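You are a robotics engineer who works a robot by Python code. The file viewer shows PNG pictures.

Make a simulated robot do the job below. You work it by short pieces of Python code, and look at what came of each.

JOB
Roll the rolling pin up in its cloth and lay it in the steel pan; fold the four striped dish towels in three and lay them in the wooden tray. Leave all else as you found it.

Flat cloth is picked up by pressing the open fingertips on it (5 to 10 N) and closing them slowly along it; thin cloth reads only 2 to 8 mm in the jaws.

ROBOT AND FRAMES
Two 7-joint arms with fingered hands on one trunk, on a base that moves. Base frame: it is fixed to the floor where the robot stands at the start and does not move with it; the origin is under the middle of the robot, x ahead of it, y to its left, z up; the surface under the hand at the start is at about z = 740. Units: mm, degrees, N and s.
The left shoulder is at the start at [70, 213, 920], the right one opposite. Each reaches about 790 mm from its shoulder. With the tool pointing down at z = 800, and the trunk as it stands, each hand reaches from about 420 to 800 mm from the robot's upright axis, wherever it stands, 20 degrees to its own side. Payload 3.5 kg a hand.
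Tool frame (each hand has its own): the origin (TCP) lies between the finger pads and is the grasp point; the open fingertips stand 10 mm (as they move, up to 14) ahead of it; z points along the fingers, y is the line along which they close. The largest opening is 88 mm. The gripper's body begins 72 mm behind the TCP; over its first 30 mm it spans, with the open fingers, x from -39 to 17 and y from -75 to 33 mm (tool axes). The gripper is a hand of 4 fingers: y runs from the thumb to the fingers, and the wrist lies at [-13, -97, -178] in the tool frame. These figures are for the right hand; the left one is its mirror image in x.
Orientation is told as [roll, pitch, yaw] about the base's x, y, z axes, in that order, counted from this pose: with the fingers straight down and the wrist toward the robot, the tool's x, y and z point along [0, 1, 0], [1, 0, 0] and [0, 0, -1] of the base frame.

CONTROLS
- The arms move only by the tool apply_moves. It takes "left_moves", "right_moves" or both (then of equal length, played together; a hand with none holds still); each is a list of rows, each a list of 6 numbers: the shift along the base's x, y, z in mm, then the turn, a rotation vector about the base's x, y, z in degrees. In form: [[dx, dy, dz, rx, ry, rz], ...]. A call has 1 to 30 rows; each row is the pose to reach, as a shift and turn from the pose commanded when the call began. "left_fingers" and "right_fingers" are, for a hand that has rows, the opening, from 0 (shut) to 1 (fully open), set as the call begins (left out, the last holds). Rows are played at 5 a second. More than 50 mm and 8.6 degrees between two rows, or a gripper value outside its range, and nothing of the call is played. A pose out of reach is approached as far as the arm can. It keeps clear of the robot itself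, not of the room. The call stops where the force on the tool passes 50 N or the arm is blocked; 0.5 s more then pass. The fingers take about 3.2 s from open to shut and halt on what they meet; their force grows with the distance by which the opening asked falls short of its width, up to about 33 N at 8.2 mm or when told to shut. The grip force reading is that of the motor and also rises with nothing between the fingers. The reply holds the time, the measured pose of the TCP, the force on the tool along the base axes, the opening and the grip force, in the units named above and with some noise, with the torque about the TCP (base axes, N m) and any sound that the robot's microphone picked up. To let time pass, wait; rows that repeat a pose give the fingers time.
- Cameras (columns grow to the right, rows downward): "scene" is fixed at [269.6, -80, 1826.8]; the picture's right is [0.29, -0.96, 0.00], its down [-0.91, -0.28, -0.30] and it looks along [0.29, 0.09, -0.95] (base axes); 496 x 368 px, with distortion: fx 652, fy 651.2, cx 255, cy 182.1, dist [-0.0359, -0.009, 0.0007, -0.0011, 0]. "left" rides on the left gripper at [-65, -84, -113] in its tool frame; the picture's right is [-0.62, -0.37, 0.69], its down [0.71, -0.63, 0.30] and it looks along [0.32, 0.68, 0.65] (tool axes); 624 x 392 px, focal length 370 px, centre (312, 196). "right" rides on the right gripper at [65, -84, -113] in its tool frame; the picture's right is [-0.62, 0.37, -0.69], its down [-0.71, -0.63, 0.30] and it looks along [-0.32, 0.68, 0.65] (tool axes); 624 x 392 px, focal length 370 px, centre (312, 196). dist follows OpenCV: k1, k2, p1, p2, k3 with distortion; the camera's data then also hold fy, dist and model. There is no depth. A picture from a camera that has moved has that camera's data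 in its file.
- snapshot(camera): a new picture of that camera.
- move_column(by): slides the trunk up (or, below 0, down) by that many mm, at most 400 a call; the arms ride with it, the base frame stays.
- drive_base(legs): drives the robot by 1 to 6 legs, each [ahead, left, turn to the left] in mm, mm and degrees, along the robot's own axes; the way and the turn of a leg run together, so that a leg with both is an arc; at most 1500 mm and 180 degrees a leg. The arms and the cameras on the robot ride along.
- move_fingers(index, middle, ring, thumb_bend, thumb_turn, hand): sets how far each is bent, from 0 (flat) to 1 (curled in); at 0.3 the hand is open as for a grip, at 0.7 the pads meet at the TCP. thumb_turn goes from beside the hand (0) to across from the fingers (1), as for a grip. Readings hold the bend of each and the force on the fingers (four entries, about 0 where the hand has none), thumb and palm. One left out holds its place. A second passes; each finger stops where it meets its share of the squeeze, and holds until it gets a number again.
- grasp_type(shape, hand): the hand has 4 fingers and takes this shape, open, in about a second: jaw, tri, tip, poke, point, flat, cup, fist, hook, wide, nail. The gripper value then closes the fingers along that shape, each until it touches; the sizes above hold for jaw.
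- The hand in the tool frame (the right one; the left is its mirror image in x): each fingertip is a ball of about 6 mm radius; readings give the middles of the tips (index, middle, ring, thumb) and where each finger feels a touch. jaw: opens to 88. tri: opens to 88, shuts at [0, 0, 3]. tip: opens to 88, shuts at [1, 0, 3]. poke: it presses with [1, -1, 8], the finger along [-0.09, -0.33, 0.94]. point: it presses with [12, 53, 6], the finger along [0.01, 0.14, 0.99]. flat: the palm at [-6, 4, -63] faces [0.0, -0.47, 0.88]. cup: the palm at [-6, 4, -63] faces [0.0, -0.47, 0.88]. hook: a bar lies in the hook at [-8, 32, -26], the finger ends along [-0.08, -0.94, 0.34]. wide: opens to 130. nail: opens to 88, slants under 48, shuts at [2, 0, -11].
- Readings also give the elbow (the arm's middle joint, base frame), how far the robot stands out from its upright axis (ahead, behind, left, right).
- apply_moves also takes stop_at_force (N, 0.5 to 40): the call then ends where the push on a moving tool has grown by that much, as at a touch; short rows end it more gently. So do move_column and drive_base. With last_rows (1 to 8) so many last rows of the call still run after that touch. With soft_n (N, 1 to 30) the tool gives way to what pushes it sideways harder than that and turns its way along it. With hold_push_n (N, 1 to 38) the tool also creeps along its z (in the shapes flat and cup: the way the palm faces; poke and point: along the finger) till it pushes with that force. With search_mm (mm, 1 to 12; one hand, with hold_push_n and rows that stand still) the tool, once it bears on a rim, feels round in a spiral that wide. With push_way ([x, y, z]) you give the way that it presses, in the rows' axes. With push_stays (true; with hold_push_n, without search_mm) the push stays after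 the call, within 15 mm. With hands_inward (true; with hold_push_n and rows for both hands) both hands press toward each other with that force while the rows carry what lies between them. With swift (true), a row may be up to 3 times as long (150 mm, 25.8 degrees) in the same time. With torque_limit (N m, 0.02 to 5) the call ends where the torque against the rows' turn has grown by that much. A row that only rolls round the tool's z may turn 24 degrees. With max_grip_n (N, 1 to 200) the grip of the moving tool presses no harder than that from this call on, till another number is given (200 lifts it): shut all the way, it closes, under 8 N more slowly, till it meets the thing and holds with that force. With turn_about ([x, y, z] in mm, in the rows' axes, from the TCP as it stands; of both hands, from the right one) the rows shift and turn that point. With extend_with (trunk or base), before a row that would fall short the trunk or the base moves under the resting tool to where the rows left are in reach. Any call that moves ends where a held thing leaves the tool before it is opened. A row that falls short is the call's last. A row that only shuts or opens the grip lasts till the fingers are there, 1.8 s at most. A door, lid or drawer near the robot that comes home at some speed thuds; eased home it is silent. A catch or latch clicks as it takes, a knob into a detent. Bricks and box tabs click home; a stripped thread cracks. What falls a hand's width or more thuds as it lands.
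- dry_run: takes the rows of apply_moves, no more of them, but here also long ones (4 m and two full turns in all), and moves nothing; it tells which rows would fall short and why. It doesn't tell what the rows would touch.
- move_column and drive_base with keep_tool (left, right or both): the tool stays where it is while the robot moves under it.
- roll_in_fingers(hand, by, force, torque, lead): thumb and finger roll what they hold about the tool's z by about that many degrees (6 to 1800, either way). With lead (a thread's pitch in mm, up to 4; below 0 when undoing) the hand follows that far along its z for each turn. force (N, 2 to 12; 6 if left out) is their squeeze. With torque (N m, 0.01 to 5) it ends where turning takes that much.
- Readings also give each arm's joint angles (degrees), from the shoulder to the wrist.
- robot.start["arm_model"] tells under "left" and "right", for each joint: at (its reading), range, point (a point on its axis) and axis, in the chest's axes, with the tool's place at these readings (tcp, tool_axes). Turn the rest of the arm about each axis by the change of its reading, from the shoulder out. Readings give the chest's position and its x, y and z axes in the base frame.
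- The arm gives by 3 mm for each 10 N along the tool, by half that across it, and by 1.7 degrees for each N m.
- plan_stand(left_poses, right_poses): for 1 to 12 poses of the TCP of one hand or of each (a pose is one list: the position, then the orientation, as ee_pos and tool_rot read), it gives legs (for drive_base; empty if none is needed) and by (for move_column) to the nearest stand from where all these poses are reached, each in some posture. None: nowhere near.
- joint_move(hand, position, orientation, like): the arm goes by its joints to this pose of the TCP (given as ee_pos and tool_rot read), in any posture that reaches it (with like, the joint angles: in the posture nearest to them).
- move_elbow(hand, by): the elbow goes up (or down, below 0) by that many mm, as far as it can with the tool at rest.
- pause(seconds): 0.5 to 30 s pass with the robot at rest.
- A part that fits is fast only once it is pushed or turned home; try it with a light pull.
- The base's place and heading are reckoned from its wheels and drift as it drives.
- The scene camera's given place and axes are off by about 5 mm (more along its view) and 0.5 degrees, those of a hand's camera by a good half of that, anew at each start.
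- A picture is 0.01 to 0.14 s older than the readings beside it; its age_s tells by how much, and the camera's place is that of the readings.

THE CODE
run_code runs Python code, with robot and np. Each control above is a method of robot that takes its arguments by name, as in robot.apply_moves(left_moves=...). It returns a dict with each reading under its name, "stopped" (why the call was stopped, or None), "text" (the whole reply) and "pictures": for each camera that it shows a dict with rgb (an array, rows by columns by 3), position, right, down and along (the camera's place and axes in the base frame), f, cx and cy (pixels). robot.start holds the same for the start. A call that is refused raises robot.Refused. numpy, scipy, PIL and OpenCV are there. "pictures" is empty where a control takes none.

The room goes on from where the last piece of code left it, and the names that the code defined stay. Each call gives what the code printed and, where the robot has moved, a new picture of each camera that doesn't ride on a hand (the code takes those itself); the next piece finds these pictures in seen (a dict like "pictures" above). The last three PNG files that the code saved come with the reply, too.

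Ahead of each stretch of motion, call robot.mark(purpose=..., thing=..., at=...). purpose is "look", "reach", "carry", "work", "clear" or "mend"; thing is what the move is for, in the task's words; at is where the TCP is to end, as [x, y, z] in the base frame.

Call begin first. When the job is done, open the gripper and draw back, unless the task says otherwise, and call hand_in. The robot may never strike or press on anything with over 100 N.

Request:
begin()

```text
The code runs in /workdir/runs/start0.
clock: 0.0
left_ee_pos: [427.7, 186.1, 971.5]
left_tool_rot: [0.0, 0.0, -0.4]
left_contact_force: [0.0, 0.0, 0.0]
left_moment: [0.0, 0.0, 0.0]
left_grip_width: 87.7
left_gripper_force: 0.1
left_shape: jaw
left_bend: [0.3, 0.3, 0.3, 0.3, 0.97]
left_finger forces: [0.0, 0.0, 0.0, 0.0, 0.0, 0.0]
left_fingertips: [[-5.3, 49.1, 2.3], [9.0, 49.4, 2.4], [22.4, 49.8, -1.0], [0.1, -50.7, 0.7]]
left_joint angles: [163.3, 39.3, 62.6, 114.9, 75.3, -23.5, -18.3]
left_elbow: [152.7, 379.9, 1150.0]
right_ee_pos: [436.8, -164.7, 904.2]
right_tool_rot: [-0.5, 0.4, 0.1]
right_contact_force: [0.0, 0.0, 0.0]
right_moment: [0.0, 0.0, 0.0]
right_grip_width: 87.7
right_gripper_force: 0.0
right_shape: jaw
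right_bend: [0.3, 0.3, 0.3, 0.3, 0.97]
right_finger forces: [0.0, 0.0, 0.1, 0.0, 0.0, 0.0]
right_fingertips: [[4.9, 48.8, 2.3], [-9.2, 49.5, 2.6], [-22.2, 50.4, 0.3], [0.3, -49.9, 1.5]]
right_joint angles: [161.4, 35.1, 53.9, 124.1, 63.0, -15.1, -6.6]
right_elbow: [167.0, -363.1, 1156.0]
trunk travel left (down, up): [-483.0, 357.0]
robot x, y, heading: [1.3, -2.3, -0.2]
stands out: [500.0, 260.0, 450.0, 440.0]
chest position: [2.1, 0.2, 919.4]
chest axes: [[1.0, 0.0, -0.0022], [0.0, 1.0, -0.0001], [0.0022, 0.0001, 1.0]]
at 0 s; pictures: scene
```

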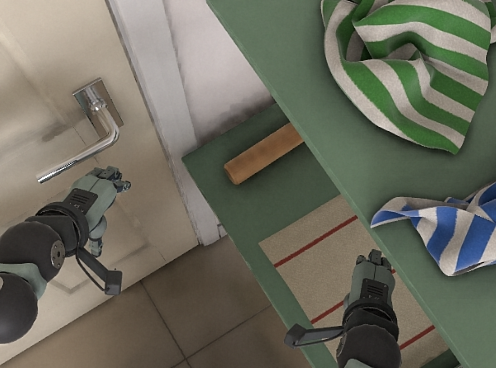

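```python
import numpy as np, cv2
from PIL import Image
print(robot.start.keys())
for k,v in robot.start.items():
    if k not in ('pictures','text'): print(k, v)
def save(p,name,s=2):
    im=Image.fromarray(p['rgb']); im=im.resize((im.width*s,im.height*s),Image.LANCZOS); im.save(name)
P={}
for c in ['scene','left','right']:
    r=robot.snapshot(camera=c)
    p=r['pictures'][c]; P[c]=p
    print(c,{k:v for k,v in p.items() if k!='rgb'})
    save(p,c+'.png')
```

```text
dict_keys(['stopped', 'text', 'clock', 'left_ee_pos', 'left_tool_rot', 'left_contact_force', 'left_moment', 'left_grip_width', 'left_gripper_force', 'left_shape', 'left_bend', 'left_finger forces', 'left_fingertips', 'left_joint angles', 'left_elbow', 'right_ee_pos', 'right_tool_rot', 'right_contact_force', 'right_moment', 'right_grip_width', 'right_gripper_force', 'right_shape', 'right_bend', 'right_finger forces', 'right_fingertips', 'right_joint angles', 'right_elbow', 'trunk travel left (down, up)', 'robot x, y, heading', 'stands out', 'chest position', 'chest axes', 'pictures', 'arm_model'])
stopped None
clock 0.0
left_ee_pos [427.7, 186.1, 971.5]
left_tool_rot [0.0, 0.0, -0.4]
left_contact_force [0.0, 0.0, 0.0]
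left_moment [0.0, 0.0, 0.0]
left_grip_width 87.7
left_gripper_force 0.1
left_shape jaw
left_bend [0.3, 0.3, 0.3, 0.3, 0.97]
left_finger forces [0.0, 0.0, 0.0, 0.0, 0.0, 0.0]
left_fingertips [[-5.3, 49.1, 2.3], [9.0, 49.4, 2.4], [22.4, 49.8, -1.0], [0.1, -50.7, 0.7]]
left_joint angles [163.3, 39.3, 62.6, 114.9, 75.3, -23.5, -18.3]
left_elbow [152.7, 379.9, 1150.0]
right_ee_pos [436.8, -164.7, 904.2]
right_tool_rot [-0.5, 0.4, 0.1]
right_contact_force [0.0, 0.0, 0.0]
right_moment [0.0, 0.0, 0.0]
right_grip_width 87.7
right_gripper_force 0.0
right_shape jaw
right_bend [0.3, 0.3, 0.3, 0.3, 0.97]
right_finger forces [0.0, 0.0, 0.1, 0.0, 0.0, 0.0]
right_fingertips [[4.9, 48.8, 2.3], [-9.2, 49.5, 2.6], [-22.2, 50.4, 0.3], [0.3, -49.9, 1.5]]
right_joint angles [161.4, 35.1, 53.9, 124.1, 63.0, -15.1, -6.6]
right_elbow [167.0, -363.1, 1156.0]
trunk travel left (down, up) [-483.0, 357.0]
robot x, y, heading [1.3, -2.3, -0.2]
stands out [500.0, 260.0, 450.0, 440.0]
chest position [2.1, 0.2, 919.4]
chest axes [[1.0, 0.0, -0.0022], [0.0, 1.0, -0.0001], [0.0022, 0.0001, 1.0]]
arm_model {'left': {'at': [163.27, 39.28, 62.56, 114.9, 75.29, -23.47, -18.26], 'range': [[-66.0, 170.0], [-23.0, 147.0], [-147.0, 147.0], [2.0, 144.0], [-84.0, 84.0], [-115.0, 115.0], [-172.0, 172.0]], 'point': [[68.0, 145.3, 0.3], [68.0, 212.8, 0.3], [87.6, 268.9, 66.0], [150.7, 379.7, 231.0], [264.2, 190.8, 267.9], [326.2, 199.4, 231.7], [359.5, 199.2, 187.9]], 'axis': [[0.0, -1.0, -0.0001], [-0.9583, 0.0, 0.2857], [-0.2212, -0.633, -0.7419], [0.7671, 0.3567, -0.5331], [0.4542, 0.2849, 0.8441], [0.2433, -0.9511, 0.19], [-0.6052, 0.0042, 0.7961]], 'slides': [False, False, False, False, False, False, False], 'tcp': [423.8, 186.1, 54.3], 'tool_axes': [[0.0064, 1.0, -0.0005], [1.0, -0.0064, 0.0043], [0.0043, -0.0005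, -1.0]]}, 'right': {'at': [161.4, 35.08, 53.93, 124.15, 62.98, -15.13, -6.64], 'range': [[-66.0, 170.0], [-23.0, 147.0], [-147.0, 147.0], [2.0, 144.0], [-84.0, 84.0], [-115.0, 115.0], [-172.0, 172.0]], 'point': [[68.0, -145.5, 0.3], [68.0, -213.0, 0.3], [91.0, -263.9, 69.0], [164.9, -363.4, 236.7], [279.8, -173.7, 209.4], [336.6, -176.1, 164.8], [369.6, -176.4, 120.8]], 'axis': [[0.0, -1.0, -0.0001], [0.9485, 0.0, -0.3169], [0.2593, -0.5748, 0.7762], [-0.6594, 0.4818, 0.5771], [-0.6107, 0.1043, -0.785], [-0.091, -0.994, -0.0613], [0.6, -0.0056, -0.8]], 'slides': [False, False, False, False, False, False, False], 'tcp': [433.1, -164.8, -13.3], 'tool_axes': [[-0.0016, 1.0, -0.0081], [1.0, 0.0015, -0.0023], [-0.0023, -0.0081, -1.0]]}}
scene {'position': array([ 269.6,  -80. , 1826.8]), 'right': array([ 0.2911, -0.9567,  0.    ]), 'down': array([-0.9112, -0.2773, -0.3045]), 'along': array([ 0.2913,  0.0887, -0.9525]), 'f': 652.0, 'cx': 255.0, 'cy': 182.1, 'fy': 651.2, 'dist': array([-0.0359, -0.009 ,  0.0007, -0.0011,  0.    ]), 'model': 'radial', 'age_s': 0.067}
left {'position': array([ 343.7,  121.2, 1085.3]), 'right': array([-0.3717, -0.6182, -0.6925]), 'down': array([-0.6248,  0.7183, -0.3058]), 'along': array([ 0.6865,  0.319 , -0.6533]), 'f': 369.7, 'cx': 312.0, 'cy': 196.0, 'age_s': 0.022}
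right {'position': array([ 353. ,  -98.2, 1017.7]), 'right': array([ 0.3729, -0.6134,  0.6962]), 'down': array([-0.6308, -0.7178, -0.2946]), 'along': array([ 0.6805, -0.3293, -0.6546]), 'f': 369.7, 'cx': 312.0, 'cy': 196.0, 'age_s': 0.046}
at 0 s; pictures: scene.png, left.png, right.png
```

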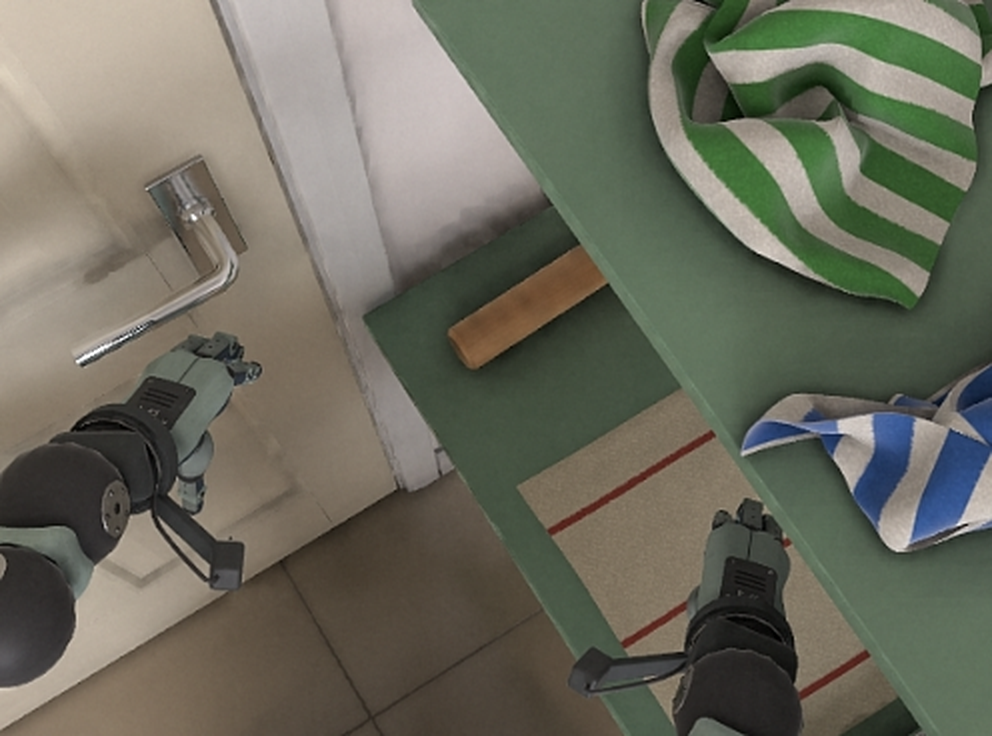

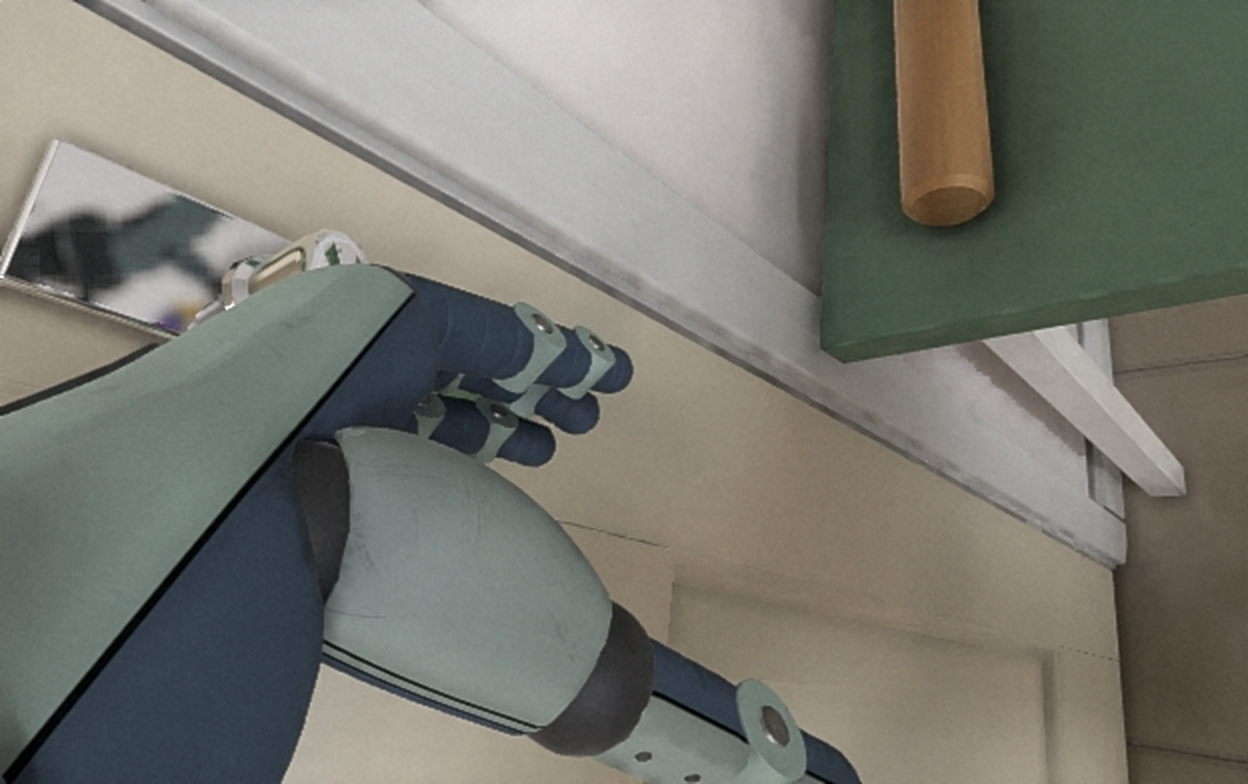

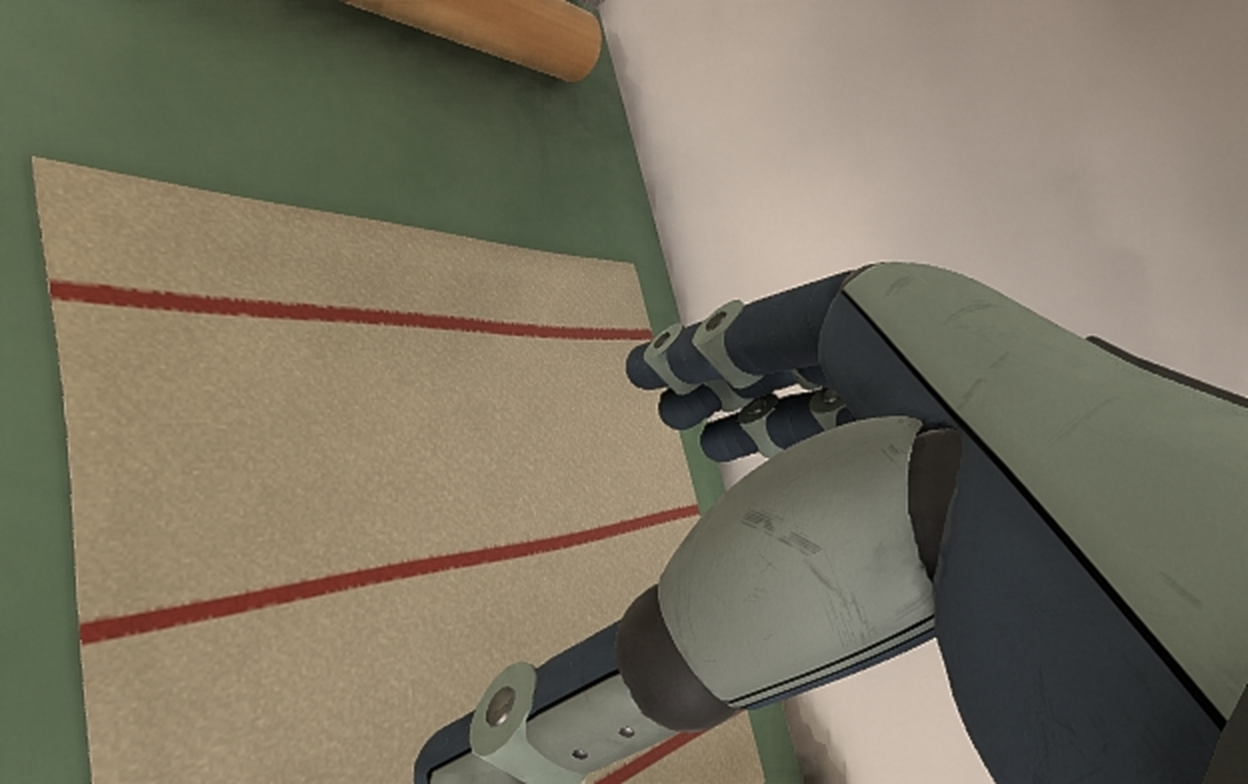

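```python
import time
from scipy.spatial.transform import Rotation as Rot
def ray(p,u,v):
    f=p['f']; fy=p.get('fy',f)
    if 'dist' in p and p['dist'] is not None:
        K=np.array([[f,0,p['cx']],[0,fy,p['cy']],[0,0,1.]])
        x,y=cv2.undistortPoints(np.array([[[u,v]]],float),K,np.array(p['dist'],float))[0,0]
    else:
        x,y=(u-p['cx'])/f,(v-p['cy'])/fy
    return np.array(p['right'])*x+np.array(p['down'])*y+np.array(p['along'])
def unp(p,u,v,z):
    d=ray(p,u,v); o=np.array(p['position'],float)
    return o+d*(z-o[2])/d[2]
def proj(p,X):
    X=np.atleast_2d(np.array(X,float))-np.array(p['position'])
    x=X@np.array(p['right']); y=X@np.array(p['down']); w=X@np.array(p['along'])
    w=np.where(w>1,w,np.nan)
    x=x/w;y=y/w
    if 'dist' in p and p['dist'] is not None:
        k1,k2,p1,p2,k3=p['dist']; r2=x*x+y*y
        bad=r2>1.0
        s=1+k1*r2+k2*r2*r2+k3*r2**3
        x,y=x*s+2*p1*x*y+p2*(r2+2*x*x), y*s+p1*(r2+2*y*y)+2*p2*x*y
        x=np.where(bad,np.nan,x)
    return np.stack([p['cx']+p['f']*x,p['cy']+p.get('fy',p['f'])*y],-1)
def tri(obs):
    A=np.zeros((3,3));b=np.zeros(3)
    for p,u,v in obs:
        d=ray(p,u,v);d/=np.linalg.norm(d);M=np.eye(3)-np.outer(d,d);A+=M;b+=M@np.array(p['position'])
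    X=np.linalg.solve(A,b)
    return X,[np.round(proj(p,X)[0]-[u,v],1) for p,u,v in obs]
np.set_printoptions(precision=1,suppress=True,linewidth=160)
S,L,R_=P['scene'],P['left'],P['right']
print('cloth corner',tri([(S,259,242),(R_,16.5,78)]))
print('stripe1',tri([(S,275,266),(R_,25,145)]))
print('stripe2',tri([(S,311.5,322),(R_,41,317)]))
print('table corner',tri([(S,182,158),(L,410,170)]))
print('pin end',tri([(S,231,174),(L,474,101)]))
for n,(u,v) in dict(c0=(16.5,78),c1=(317,132),s1=(325,167),s2=(349,255),e=(382,390),e0=(46,390),tb1=(301,0),tb2=(360,232),pin=(292,22)).items():
    print(n,unp(R_,u,v,740))
for n,(u,v) in dict(tc=(182,158),t1=(310,368),t2=(277,103),c=(259,242),cend=(428,366),cend2=(450,348)).items():
    print(n,unp(S,u,v,740))
for z in (1100,1200,1300,1400):
    print(z,unp(S,207,0,z),unp(S,465,368,z))
```

```text
cloth corner (array([492.6, -12.8, 760.1]), [array([-3.6,  1.8]), array([13.4,  2.8])])
stripe1 (array([460.5, -49.9, 768.6]), [array([-3.6,  1.6]), array([13.5,  2.2])])
stripe2 (array([ 424.1, -144.3,  549.8]), [array([-1.4, -2.2]), array([0.1, 5. ])])
table corner (array([607.4, 161.2, 743.1]), [array([-2. , -1.1]), array([ 3.2, -1.8])])
pin end (array([602.4,  66.9, 750.6]), [array([-1.1, -1.3]), array([ 3. , -0.9])])
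c0 [498.1  -1.2 740. ]
c1 [ 724.4 -197.9  740. ]
s1 [ 693. -233.  740.]
s2 [ 624.2 -320.2  740. ]
e [ 525.2 -435.2  740. ]
e0 [ 370.2 -154.3  740. ]
tb1 [890. -61. 740.]
tb2 [ 665.6 -322.5  740. ]
pin [833.2 -77.3 740. ]
tc [607.3 158.  740. ]
t1 [ 327.2 -155.   740. ]
t2 [758.6  26.9 740. ]
c [501.5 -16.5 740. ]
cend [ 385.  -336.9  740. ]
cend2 [ 423.  -365.2  740. ]
1100 [ 710.1  118.7 1100. ] [ 356.2 -290.8 1100. ]
1200 [ 649.5   91.4 1200. ] [ 344.3 -261.8 1200. ]
1300 [ 588.9   64.1 1300. ] [ 332.3 -232.8 1300. ]
1400 [ 528.3   36.7 1400. ] [ 320.4 -203.8 1400. ]
at 0 s; pictures: none, as the robot has not moved
```

```python
R0=np.array([[0,1,0],[1,0,0],[0,0,-1.]]).T
def rpy2R(r): return Rot.from_euler('xyz',r,degrees=True).as_matrix()@R0
def R2rpy(R): return Rot.from_matrix(R@R0.T).as_euler('xyz',degrees=True)
TH=np.radians(-41.6)
RW=Rot.from_euler('z',TH).as_matrix()   # room (a,b,z) -> base
def W(a,b=None,z=None):
    v=np.array(a if b is None else [a,b,z],float); return v@RW.T
def A(X): return np.array(X,float)@RW
def RR(roll=0,pitch=0,yaw=0):  # orientation given in room axes
    return RW@rpy2R([roll,pitch,yaw])
ST=dict(robot.start)
CMD={h:[np.array(ST[h+'_ee_pos'],float),rpy2R(ST[h+'_tool_rot'])] for h in('left','right')}
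def upd(r):
    global ST
    for k,v in r.items():
        if k!='pictures': ST[k]=v
    return r
def cur(h): return np.array(ST[h+'_ee_pos'],float),rpy2R(ST[h+'_tool_rot'])
def show(hs=('left','right')):
    print('t',ST['clock'],'stopped',ST['stopped'],'base',ST['robot x, y, heading'],'chest z',ST['chest position'][2])
    for h in hs:
        p,R=cur(h)
        print(' ',h,'room',A(p),'rpy',R2rpy(RW.T@R),'F',A(ST[h+'_contact_force']),'w',ST[h+'_grip_width'],'gf',ST[h+'_gripper_force'],'ff',ST[h+'_finger forces'],'\n      elbow',A(ST[h+'_elbow']),'q',ST[h+'_joint angles'])
CAM={'left':(np.array([-65,-84,-113.]),np.array([-0.62,-0.37,0.69]),np.array([0.71,-0.63,0.30]),np.array([0.32,0.68,0.65])),
     'right':(np.array([65,-84,-113.]),np.array([-0.62,0.37,-0.69]),np.array([-0.71,-0.63,0.30]),np.array([-0.32,0.68,0.65]))}
def vcam(h,p,R):
    o,r,d,a=CAM[h]; return dict(position=p+R@o,right=R@r,down=R@d,along=R@a,f=369.7,cx=312.,cy=196.)
def rowsfor(h,poses):
    p0,Ra=CMD[h]
    return [list(map(float,np.r_[p-p0,Rot.from_matrix(R@Ra.T).as_rotvec(degrees=True)])) for p,R in poses]
def seg(p0,Ra,p1,Rb,n):
    rv=Rot.from_matrix(Rb@Ra.T).as_rotvec()
    return [(p0+(p1-p0)*t,Rot.from_rotvec(rv*t).as_matrix()@Ra) for t in np.arange(1,n+1)/n]
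def nrows(p0,Ra,p1,Rb,step=40,ang=7.5):
    return max(1,int(np.ceil(max(np.linalg.norm(p1-p0)/step,np.degrees(Rot.from_matrix(Rb@Ra.T).magnitude())/ang)-1e-6)))
import inspect
print([m for m in dir(robot) if not m.startswith('_')])
for nm,pp,R in [('a',np.array([330,60,1330.]),rpy2R([0,-15,-80])),('b',np.array([330,60,1280.]),rpy2R([0,-20,-70])),('c',np.array([330,60,1280.]),rpy2R([-20,-20,-70]))]:
    c=vcam('left',pp,R); print(nm,A(c['position']),A(c['along']*100))
    for X in [(530,400,740),(530,0,740),(530,-400,740),(530,-900,740),(550,300,1150),(550,0,1150),(550,-400,1150),(550,-900,1150),(0,-900,740)]:
        print('   ',X,proj(c,W(X))[0])
    d=robot.dry_run(left_moves=rowsfor('left',[(pp,R)])); print(d['text'])
```

```text
['Refused', 'start']
a [  80.1  281.6 1417.4] [ 84.5 -26.2 -45.2]
    (530, 400, 740) [444.9 434.5]
    (530, 0, 740) [499.5 229.3]
    (530, -400, 740) [540.9  73.7]
    (530, -900, 740) [580.4 -74.7]
    (550, 300, 1150) [276.1 303.4]
    (550, 0, 1150) [351.1 123.1]
    (550, -400, 1150) [424.8 -54.1]
    (550, -900, 1150) [ 490.7 -212.6]
    (0, -900, 740) [ 988.  -305.1]
left hand would fall short: row 1 (row 1: joint 1, 5 at its end (1 is at the shoulder); short by 143.0 mm and 29.0 degrees; the last pose is in reach with the trunk moved by 100.0 mm; with extend_with the robot looks for a place from which the rows are in reach)
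left fingertips at the last pose, as now bent (base frame): [[333.0, 12.0, 1342.0], [347.0, 13.0, 1341.0], [360.0, 17.0, 1344.0], [321.0, 107.0, 1317.0]]
b [  72.6  262.7 1357.5] [ 91.  -12.8 -37.8]
    (530, 400, 740) [447.2 419.6]
    (530, 0, 740) [543.5 217.3]
    (530, -400, 740) [626.5  43.3]
    (530, -900, 740) [ 715.2 -142.9]
    (550, 300, 1150) [279.1 262.1]
    (550, 0, 1150) [381.3  83.5]
    (550, -400, 1150) [ 497.1 -119. ]
    (550, -900, 1150) [ 616.7 -327.9]
    (0, -900, 740) [1572.7 -601.7]
left hand would fall short: row 1 (row 1: joint 1, 5 at its end (1 is at the shoulder); short by 38.0 mm and 8.0 degrees; another posture of the arm reaches the last pose; with extend_with the robot looks for a place from which the rows are in reach)
left fingertips at the last pose, as now bent (base frame): [[340.0, 15.0, 1296.0], [354.0, 18.0, 1295.0], [367.0, 24.0, 1298.0], [313.0, 104.0, 1263.0]]
c [  88.2  302.7 1371.9] [ 81.6 -35.2 -44.4]
    (530, 400, 740) [329.7 484.4]
    (530, 0, 740) [450.1 293.1]
    (530, -400, 740) [532.3 162.4]
    (530, -900, 740) [604.5  47.7]
    (550, 300, 1150) [203.6 282.8]
    (550, 0, 1150) [342.5 135. ]
    (550, -400, 1150) [464.6   5.2]
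    (550, -900, 1150) [563.4 -99.9]
    (0, -900, 740) [979.4 -24.5]
every row is in reach
left fingertips at the last pose, as now bent (base frame): [[340.0, 15.0, 1297.0], [353.0, 17.0, 1292.0], [367.0, 21.0, 1291.0], [313.0, 104.0, 1263.0]]
at 0 s; pictures: scene
```

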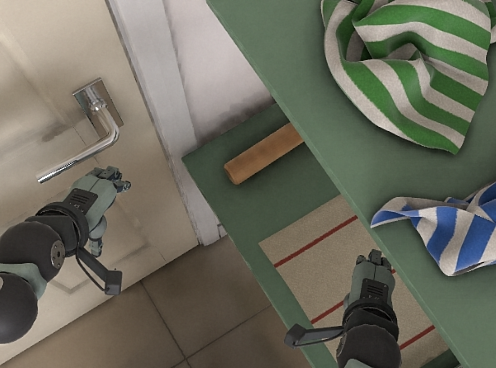

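```python
def play(left=None,right=None,**kw):
    """left/right: lists of (p,R) absolute base poses"""
    n=max(len(left or []),len(right or []))
    a={}
    for h,l in (('left',left),('right',right)):
        if l:
            l=list(l)+[l[-1]]*(n-len(l)); a[h+'_moves']=rowsfor(h,l)
    r=upd(robot.apply_moves(**a,**kw))
    for h,l in (('left',left),('right',right)):
        if l:
            p,R=cur(h)
            if r['stopped'] or kw.get('hold_push_n') or kw.get('soft_n') or np.linalg.norm(p-l[-1][0])>6: CMD[h]=[p,R]
            else: CMD[h]=[np.array(l[-1][0],float),l[-1][1]]
    return r
def path(h,wps,step=40,ang=7.5):
    p,R=CMD[h]; out=[]
    for q,Q in wps:
        q=np.array(q,float); Q=R if Q is None else Q
        out+=seg(p,R,q,Q,nrows(p,R,q,Q,step,ang)); p,R=q,Q
    return out
def dry(left=None,right=None):
    n=max(len(left or []),len(right or [])); a={}
    for h,l in (('left',left),('right',right)):
        if l: a[h+'_moves']=rowsfor(h,list(l)+[l[-1]]*(n-len(l)))
    t=robot.dry_run(**a)['text']; return '\n'.join(x for x in t.split('\n') if 'fingertips at' not in x)
PIC=[]
def snap(c,name=None,s=2):
    p=robot.snapshot(camera=c)['pictures'][c]; PIC.append(p); p['id']=len(PIC)-1; p['cam']=c
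    if name is not False: save(p,name or c+'.png',s)
    print('pic',p['id'],c,'at',A(p['position']))
    return p
tgt=None
for rpy in ([-25,-22,-78],[-25,-20,-74],[-20,-20,-70]):
    pl=path('left',[([330,60,1280],rpy2R(rpy))]); t=dry(left=pl); print(rpy,len(pl),t)
    if 'every row' in t: tgt=pl;break
if tgt:
    robot.mark(purpose='look',thing='steel pan, wooden tray and towels',at=[330,60,1280])
    r=play(left=tgt); show()
    L1=snap('left')
```

```text
[-25, -22, -78] 12 every row is in reach
t 3.0 stopped None base [1.3, -2.3, -0.2] chest z 919.2
  left room [ 206.8  264.1 1280.9] rpy [-25.2 -22.  -36.3] F [0.2 0.1 0. ] w 87.7 gf 0.0 ff [0.0, 0.0, 0.1, 0.0, 0.0, 0.1] 
      elbow [ -35.   339.3 1179. ] q [154.9, 17.9, 76.8, 37.6, 37.1, -100.9, -46.9]
  right room [435.8 166.6 904.4] rpy [-0.5  0.4 41.7] F [-0.3 -0.1 -0.5] w 87.7 gf 0.0 ff [0.0, 0.0, 0.0, 0.1, 0.0, 0.0] 
      elbow [ 366.  -160.6 1156. ] q [161.5, 35.1, 53.9, 124.1, 63.0, -15.2, -6.7]
pic 0 left at [  99.   330.4 1370.4]
at 3 s; pictures: scene, left.png
```

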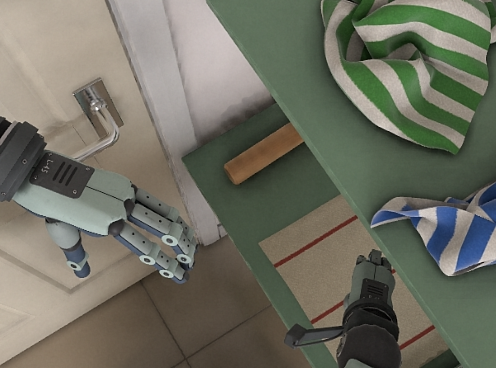

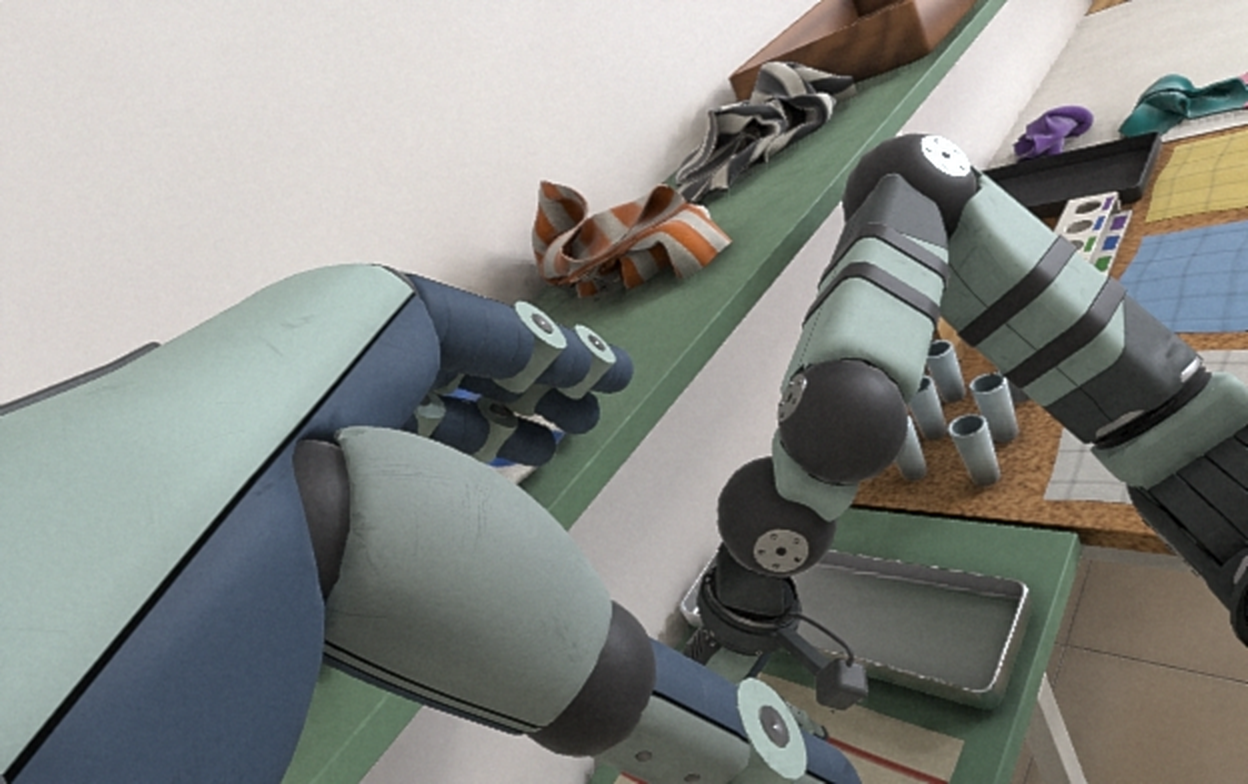

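```python
def crop(p,box,name,s=4,grid=20):
    from PIL import ImageDraw
    x0,y0,x1,y1=box
    im=Image.fromarray(p['rgb']).crop(box).resize(((x1-x0)*s,(y1-y0)*s),Image.BICUBIC)
    d=ImageDraw.Draw(im)
    if grid:
        for x in range((x0//grid+1)*grid,x1,grid):
            d.line([((x-x0+.5)*s,0),((x-x0+.5)*s,8)],fill=(255,0,0)); d.text(((x-x0)*s-8,8),str(x),fill=(255,0,0))
        for y in range((y0//grid+1)*grid,y1,grid):
            d.line([(0,(y-y0+.5)*s),(8,(y-y0+.5)*s)],fill=(255,0,0)); d.text((10,(y-y0)*s-4),str(y),fill=(255,0,0))
    im.save(name)
def ortho(p,z,ar,br,name=None,s=2.0,grid=50,marks=None):
    """top view in room axes: up=+a, left=+b"""
    from PIL import ImageDraw
    a=np.arange(ar[1],ar[0],-1/s); b=np.arange(br[1],br[0],-1/s)
    B,Aa=np.meshgrid(b,a); X=np.stack([Aa,B,np.full_like(B,z)],-1).reshape(-1,3)@RW.T
    uv=np.nan_to_num(proj(p,X),nan=-99).reshape(len(a),len(b),2).astype(np.float32)
    im=cv2.remap(p['rgb'],uv[...,0],uv[...,1],cv2.INTER_CUBIC)
    if name:
        I=Image.fromarray(im); d=ImageDraw.Draw(I,'RGBA')
        for aa in range(int(np.ceil(ar[0]/grid))*grid,int(ar[1]),grid):
            y=(ar[1]-aa)*s; d.line([(0,y),(I.width,y)],fill=(255,255,0,60)); d.text((2,y-10),str(aa),fill=(255,255,0,255))
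        for bb in range(int(np.ceil(br[0]/grid))*grid,int(br[1]),grid):
            x=(br[1]-bb)*s; d.line([(x,0),(x,I.height)],fill=(255,255,0,60)); d.text((x+2,2),str(bb),fill=(255,255,0,255))
        for m in marks or []:
            x=(br[1]-m[1])*s;y=(ar[1]-m[0])*s; d.ellipse([x-4,y-4,x+4,y+4],outline=(255,0,255,255),width=2)
        I.save(name)
    return im
def U(p,u,v,z): return A(unp(p,u,v,z))
for z in (1150,1200,1250,1280):
    print(z,U(S,207,0,z),U(S,465,368,z),'|',U(L1,280,257,z),U(L1,192,350,z),U(L1,440,63,z),U(L1,499,0,z))
crop(L1,(240,0,520,200),'a.png',5)
ortho(L1,740,(200,800),(-1300,300),'b.png',s=0.9,grid=100)
```

```text
1150 [ 438.6  529.9 1150. ] [ 445.3   25.9 1150. ] | [ 447.4  168.7 1150. ] [ 460.2  301.6 1150. ] [ 461.5 -353.2 1150. ] [ 446.4 -680.9 1150. ]
1200 [ 425.   499.6 1200. ] [ 431.2   32.8 1200. ] | [ 368.4  205.4 1200. ] [ 378.3  308.1 1200. ] [ 379.3 -198.1 1200. ] [ 367.6 -451.5 1200. ]
1250 [ 411.4  469.2 1250. ] [ 417.2   39.7 1250. ] | [ 289.3  242.1 1250. ] [ 296.3  314.7 1250. ] [ 297.  -43. 1250.] [ 288.8 -222.  1250. ]
1280 [ 403.3  451.  1280. ] [ 408.7   43.8 1280. ] | [ 241.9  264.1 1280. ] [ 247.2  318.6 1280. ] [ 247.7   50.  1280. ] [ 241.5  -84.4 1280. ]
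at 3 s; pictures: a.png, b.png
```

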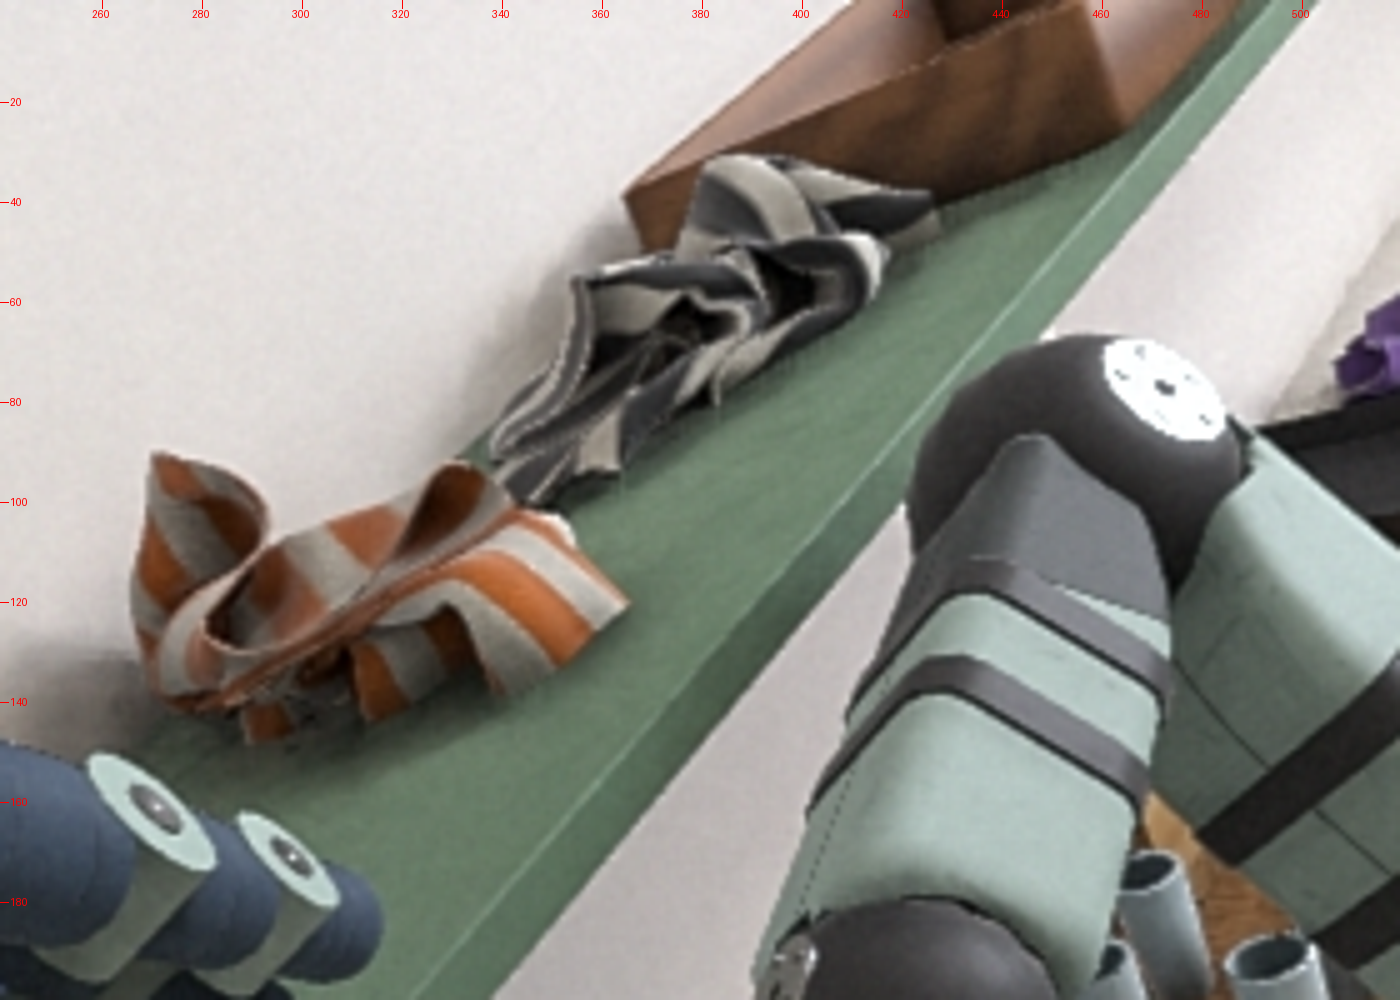

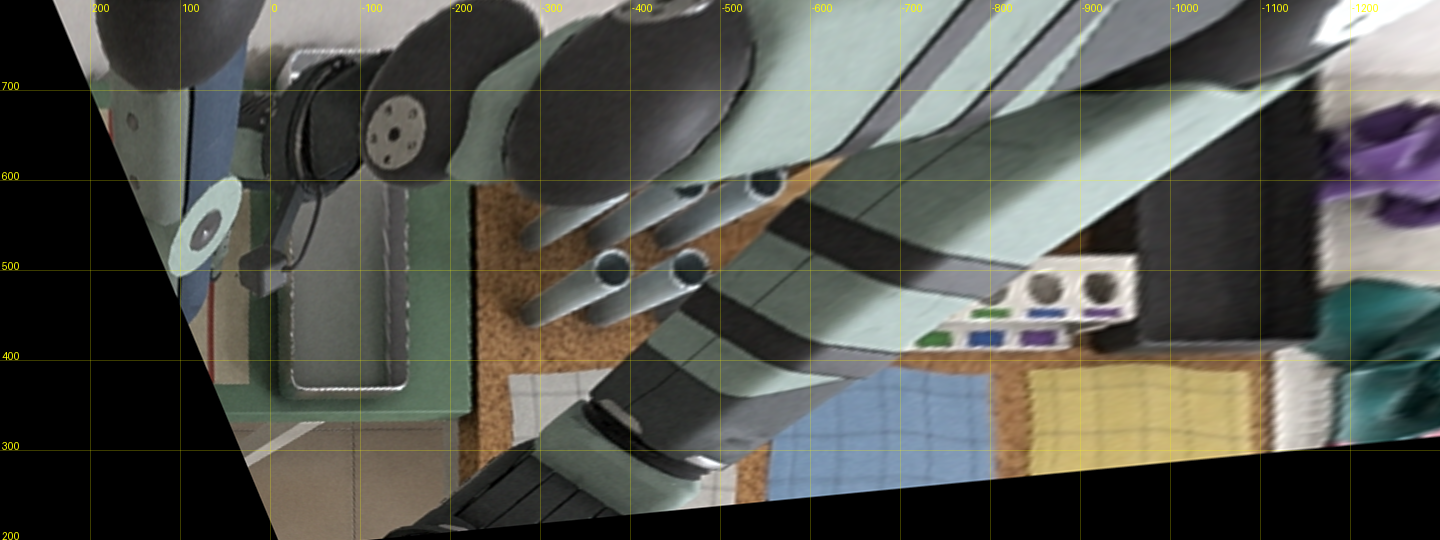

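```python
ortho(L1,740,(-200,800),(-1300,300),'b.png',s=0.9,grid=100)
ortho(S,1165,(380,760),(-50,560),'a.png',s=2.2)
ortho(L1,1160,(380,800),(-1100,300),'c.png',s=1.0,grid=100)
for n,(u,v) in dict(trayFL=(465,25),shelfedge=(440,62),se2=(380,128),sb=(326,96),orange=(365,121),black=(428,45)).items(): print(n,U(L1,u,v,1160))
```

```text
trayFL [ 470.5 -525.7 1160. ]
shelfedge [ 447.4 -327.8 1160. ]
se2 [ 453.3  -99.6 1160. ]
sb [ 753.9 -330.2 1160. ]
orange [ 506.8 -136.7 1160. ]
black [ 535.3 -469.3 1160. ]
at 3 s; pictures: b.png, a.png, c.png
```

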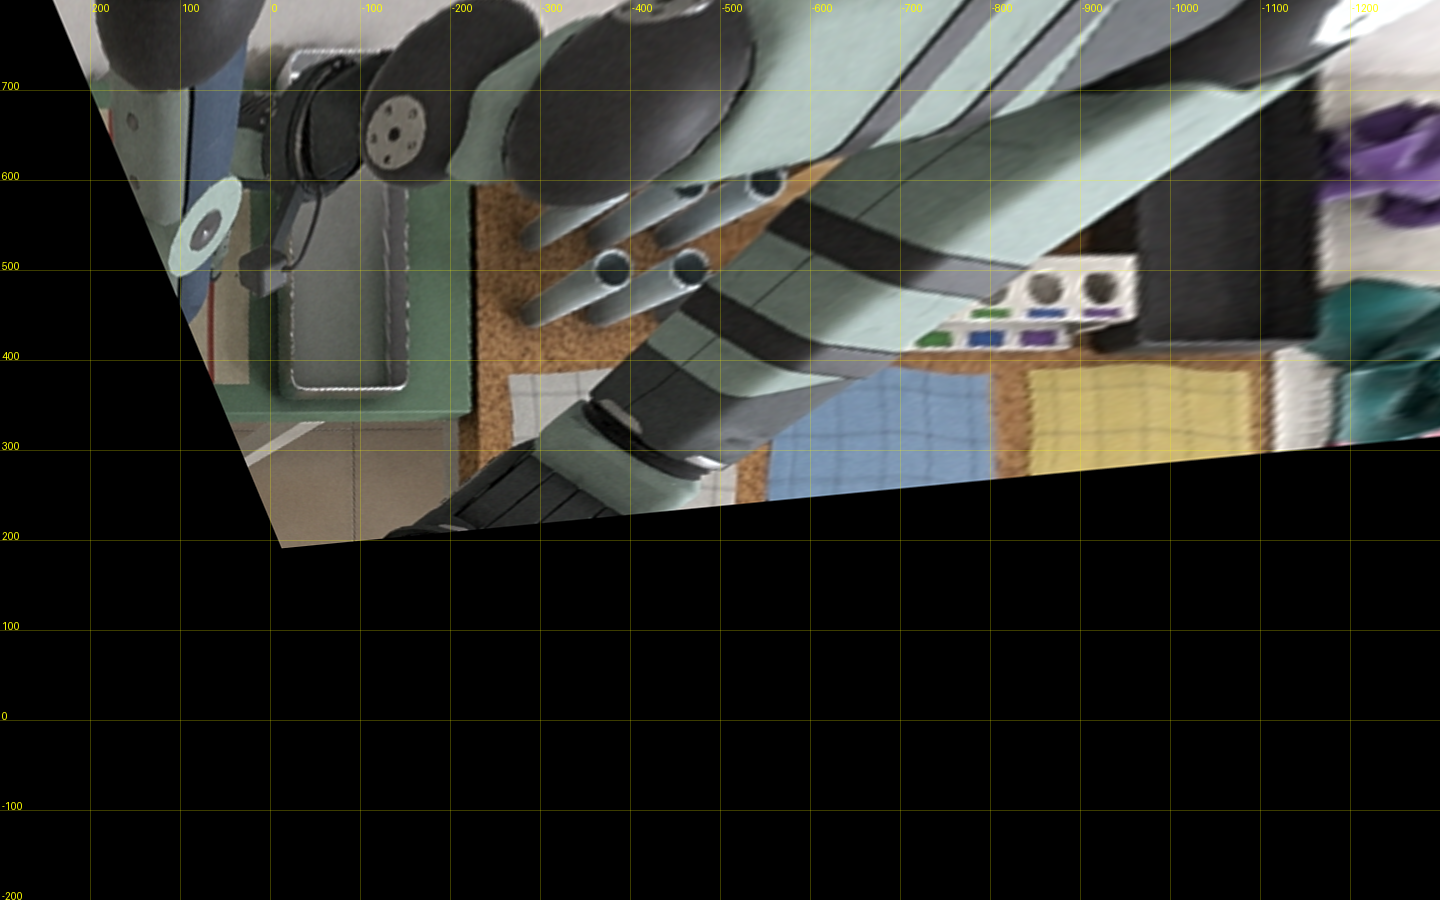

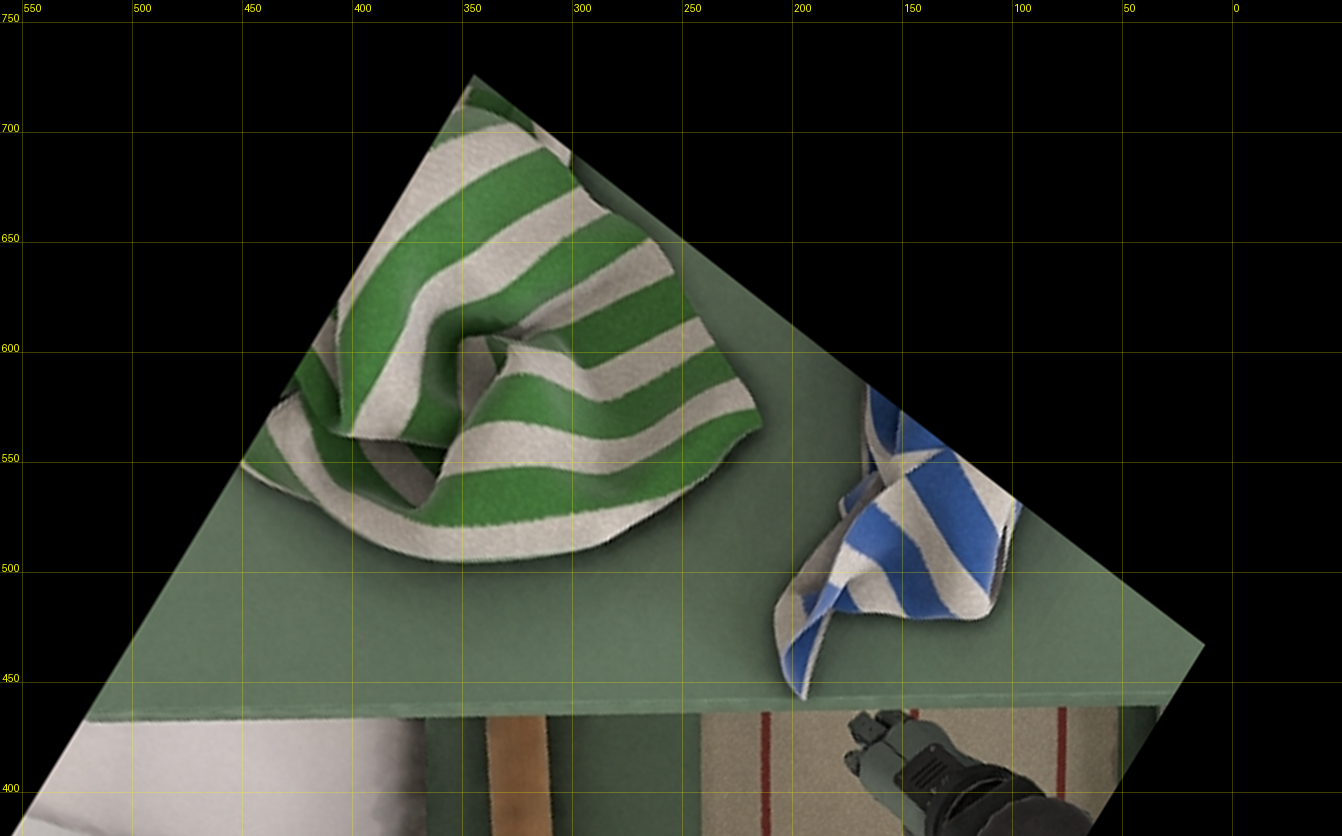

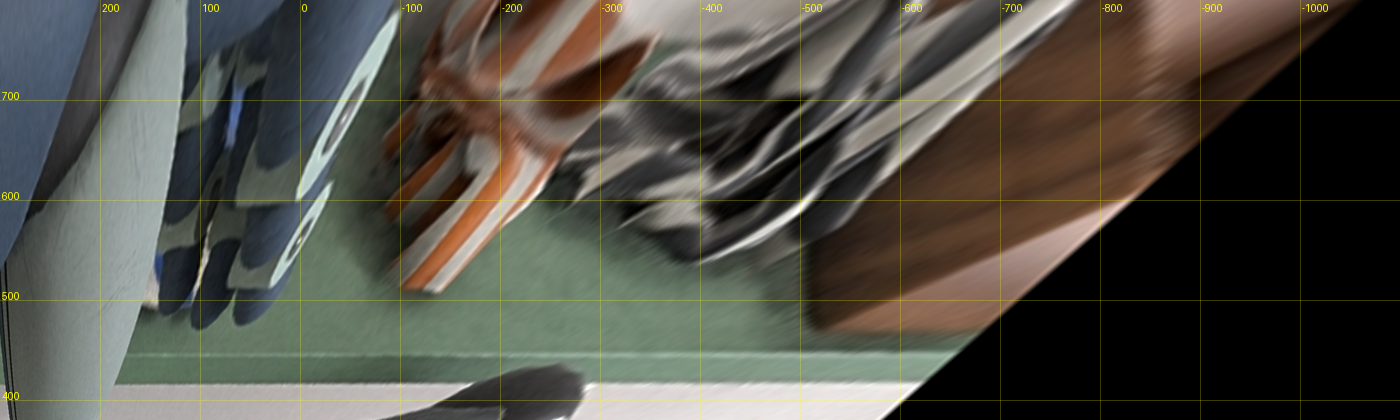

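```python
def Ub(p,u,v,b):
    d=A(ray(p,u,v)); o=A(p['position']); return o+d*(b-o[1])/d[1]
def Ua(p,u,v,a):
    d=A(ray(p,u,v)); o=A(p['position']); return o+d*(a-o[0])/d[0]
print('door bottom',U(S,0,365,0),U(S,198,246,0),U(S,219,238,0), U(L,557,284,0),U(L,563,255,0))
for b in (530,550,570): print('plate',b,Ub(S,72,94,b),Ub(S,100,78,b),Ub(S,123,124,b),Ub(L,27,70,b),Ub(L,0,138,b),'handle',Ub(S,38,180,b-55),Ub(S,114,135,b-55))
AM=robot.start['arm_model']
def chest():
    return np.array(ST['chest position'],float),np.array(ST['chest axes'],float).T
def rodr(w,t):
    K=np.array([[0,-w[2],w[1]],[w[2],0,-w[0]],[-w[1],w[0],0]]); return np.eye(3)+np.sin(t)*K+(1-np.cos(t))*K@K
MD={}
for h in AM:
    m=AM[h]; ax=np.array(m['axis']); ax/=np.linalg.norm(ax,axis=1)[:,None]
    Rt=np.array(m['tool_axes']).T; u_,_,v_=np.linalg.svd(Rt)
    MD[h]=dict(at=np.array(m['at']),pt=np.array(m['point']),ax=ax,tcp=np.array(m['tcp']),Rt=u_@v_,lo=np.array(m['range'])[:,0],hi=np.array(m['range'])[:,1])
def fk(h,q,ch):
    m=MD[h]; t,R=ch[0].copy(),ch[1].copy(); pts=[];axs=[]
    for i in range(7):
        pts.append(R@m['pt'][i]+t); axs.append(R@m['ax'][i])
        Q=rodr(m['ax'][i],np.radians(q[i]-m['at'][i])); t=t+R@(m['pt'][i]-Q@m['pt'][i]); R=R@Q
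    return R@m['tcp']+t,R@m['Rt'],np.array(pts),np.array(axs)
def ik(h,p,R,q0,ch,it=60,marg=3):
    m=MD[h]; q=np.array(q0,float)
    for k in range(it):
        t,Q,pts,axs=fk(h,q,ch)
        e=np.r_[(p-t),200*Rot.from_matrix(R@Q.T).as_rotvec()]
        if np.linalg.norm(e)<0.3: break
        J=np.r_[np.cross(axs,t-pts).T,200*axs.T]
        w=np.ones(7)
        for _ in range(3):
            Jw=J*w; dq=np.degrees(w*(Jw.T@np.linalg.solve(Jw@Jw.T+100*np.eye(6),e)))
            bad=((q>=m['hi']-marg-1e-6)&(dq>0))|((q<=m['lo']+marg+1e-6)&(dq<0))
            if not bad.any(): break
            w[bad]=0
        dq*=min(1,15/np.abs(dq).max()); q=np.clip(q+dq,m['lo']+marg,m['hi']-marg)
    return q,np.linalg.norm(e)
BOX={'shelf':([435,-1500,1135],[760,560,1172]),'lwall':([-1500,525,0],[800,900,2500]),'handle':([120,470,940],[290,560,1060]),
     'bwall':([718,-2000,0],[900,600,2500]),'table':([345,-222,715],[720,522,740]),'cork':([50,-1200,710],[720,-222,745]),'pipes':([420,-480,740],[660,-260,850]),
     'tray':([468,-850,1160],[715,-515,1240])}
def bdist(X,bx):
    lo,hi=map(np.array,bx); return np.linalg.norm(np.maximum(0,np.maximum(lo-X,X-hi)),axis=-1)
def spheres(h,q,ch):
    t,R,pts,axs=fk(h,q,ch); out=[]
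    for s in np.linspace(0,1,5): out.append((pts[1]+(pts[3]-pts[1])*s,55,'upper'))
    for s in np.linspace(0,1,5): out.append((pts[3]+(pts[4]-pts[3])*s,50,'fore'))
    out+= [(pts[5],45,'w6'),(pts[6],42,'w7'),(t+R@CAM[h][0],24,'cam'),(t+R@np.array([-10 if h=='right' else 10,-25,-85]),38,'palm')]
    return out
def clear(h,q,ch,skip=()):
    best=(1e9,)
    sp=spheres(h,q,ch); X=A(np.array([s[0] for s in sp])); r=np.array([s[1] for s in sp])
    for n,bx in BOX.items():
        if n in skip: continue
        d=bdist(X,bx)-r; i=d.argmin()
        if d[i]<best[0]: best=(round(d[i]),n,sp[i][2])
    return best
def stand(a,b,hd,z): return W(a,b,z),RW@Rot.from_euler('z',hd,degrees=True).as_matrix()
def sim(h,wps,q0,ch,start=None,verbose=True):
    q=np.array(q0,float); p,R=fk(h,q,ch)[:2]; res=[]
    for n,pp,RRr in wps:
        worst=(1e9,); em=0
        for a_,b_ in seg(p,R,pp,RRr,nrows(p,R,pp,RRr,40,10)):
            q,e=ik(h,a_,b_,q,ch); em=max(em,e); worst=min(worst,clear(h,q,ch),key=lambda x:x[0])
        p,R=pp,RRr; res.append((e,worst))
        if verbose: print('  ',n,'err %.0f/%.0f'%(e,em),'q',np.round(q),'elbow',np.round(A(fk(h,q,ch)[2][3])),worst)
    return q,res
for h in('left','right'):
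    t,R,pts,_=fk(h,ST[h+'_joint angles'],chest()); print(h,t,ST[h+'_ee_pos'],pts[3],ST[h+'_elbow'],clear(h,ST[h+'_joint angles'],chest()))
print(sim('left',[('x',np.array([330,60,1280.]),rpy2R([-25,-22,-78]))],robot.start['left_joint angles'],chest())[0],ST['left_joint angles'])
```

```text
door bottom [-304.   533.6    0. ] [320.9 538.8   0. ] [383.8 527.6   0. ] [327.3 551.    0. ] [399.5 534.    0. ]
plate 530 [ 243.9  530.  1102.8] [ 283.   530.  1105.1] [283.3 530.  959.3] [ 268.3  530.  1082.6] [ 232.6  530.  1081.8] handle [ 153.6  475.  1051.6] [ 263.2  475.  1059.8]
plate 550 [ 243.4  550.  1067.5] [ 284.4  550.  1070. ] [284.7 550.  917. ] [ 277.   550.  1082.4] [ 237.9  550.  1081.5] handle [ 147.9  495.  1008. ] [ 263.7  495.  1016.7]
plate 570 [ 242.9  570.  1032.3] [ 285.8  570.  1034.8] [286.1 570.  874.8] [ 285.7  570.  1082.1] [ 243.2  570.  1081.2] handle [142.2 515.  964.4] [264.2 515.  973.6]
left [ 327.5   60.2 1281.3] [330.0, 60.2, 1280.9] [ 198.7  276.9 1178.7] [199.1, 276.9, 1179.0] (60, 'lwall', 'w6')
right [ 435.1 -164.9  905.6] [436.5, -164.7, 904.4] [ 167.  -363.3 1155.7] [167.0, -363.1, 1156.0] (14, 'shelf', 'upper')
   x err 0/0 q [ 155.   16.   75.   35.   41. -103.  -52.] elbow [ -29.  332. 1181.] (35, 'handle', 'palm')
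[ 155.3   16.    74.6   34.8   41.2 -103.1  -51.8] [154.9, 17.9, 76.8, 37.6, 37.1, -100.9, -46.9]
at 3 s; pictures: none, as the robot has not moved
```

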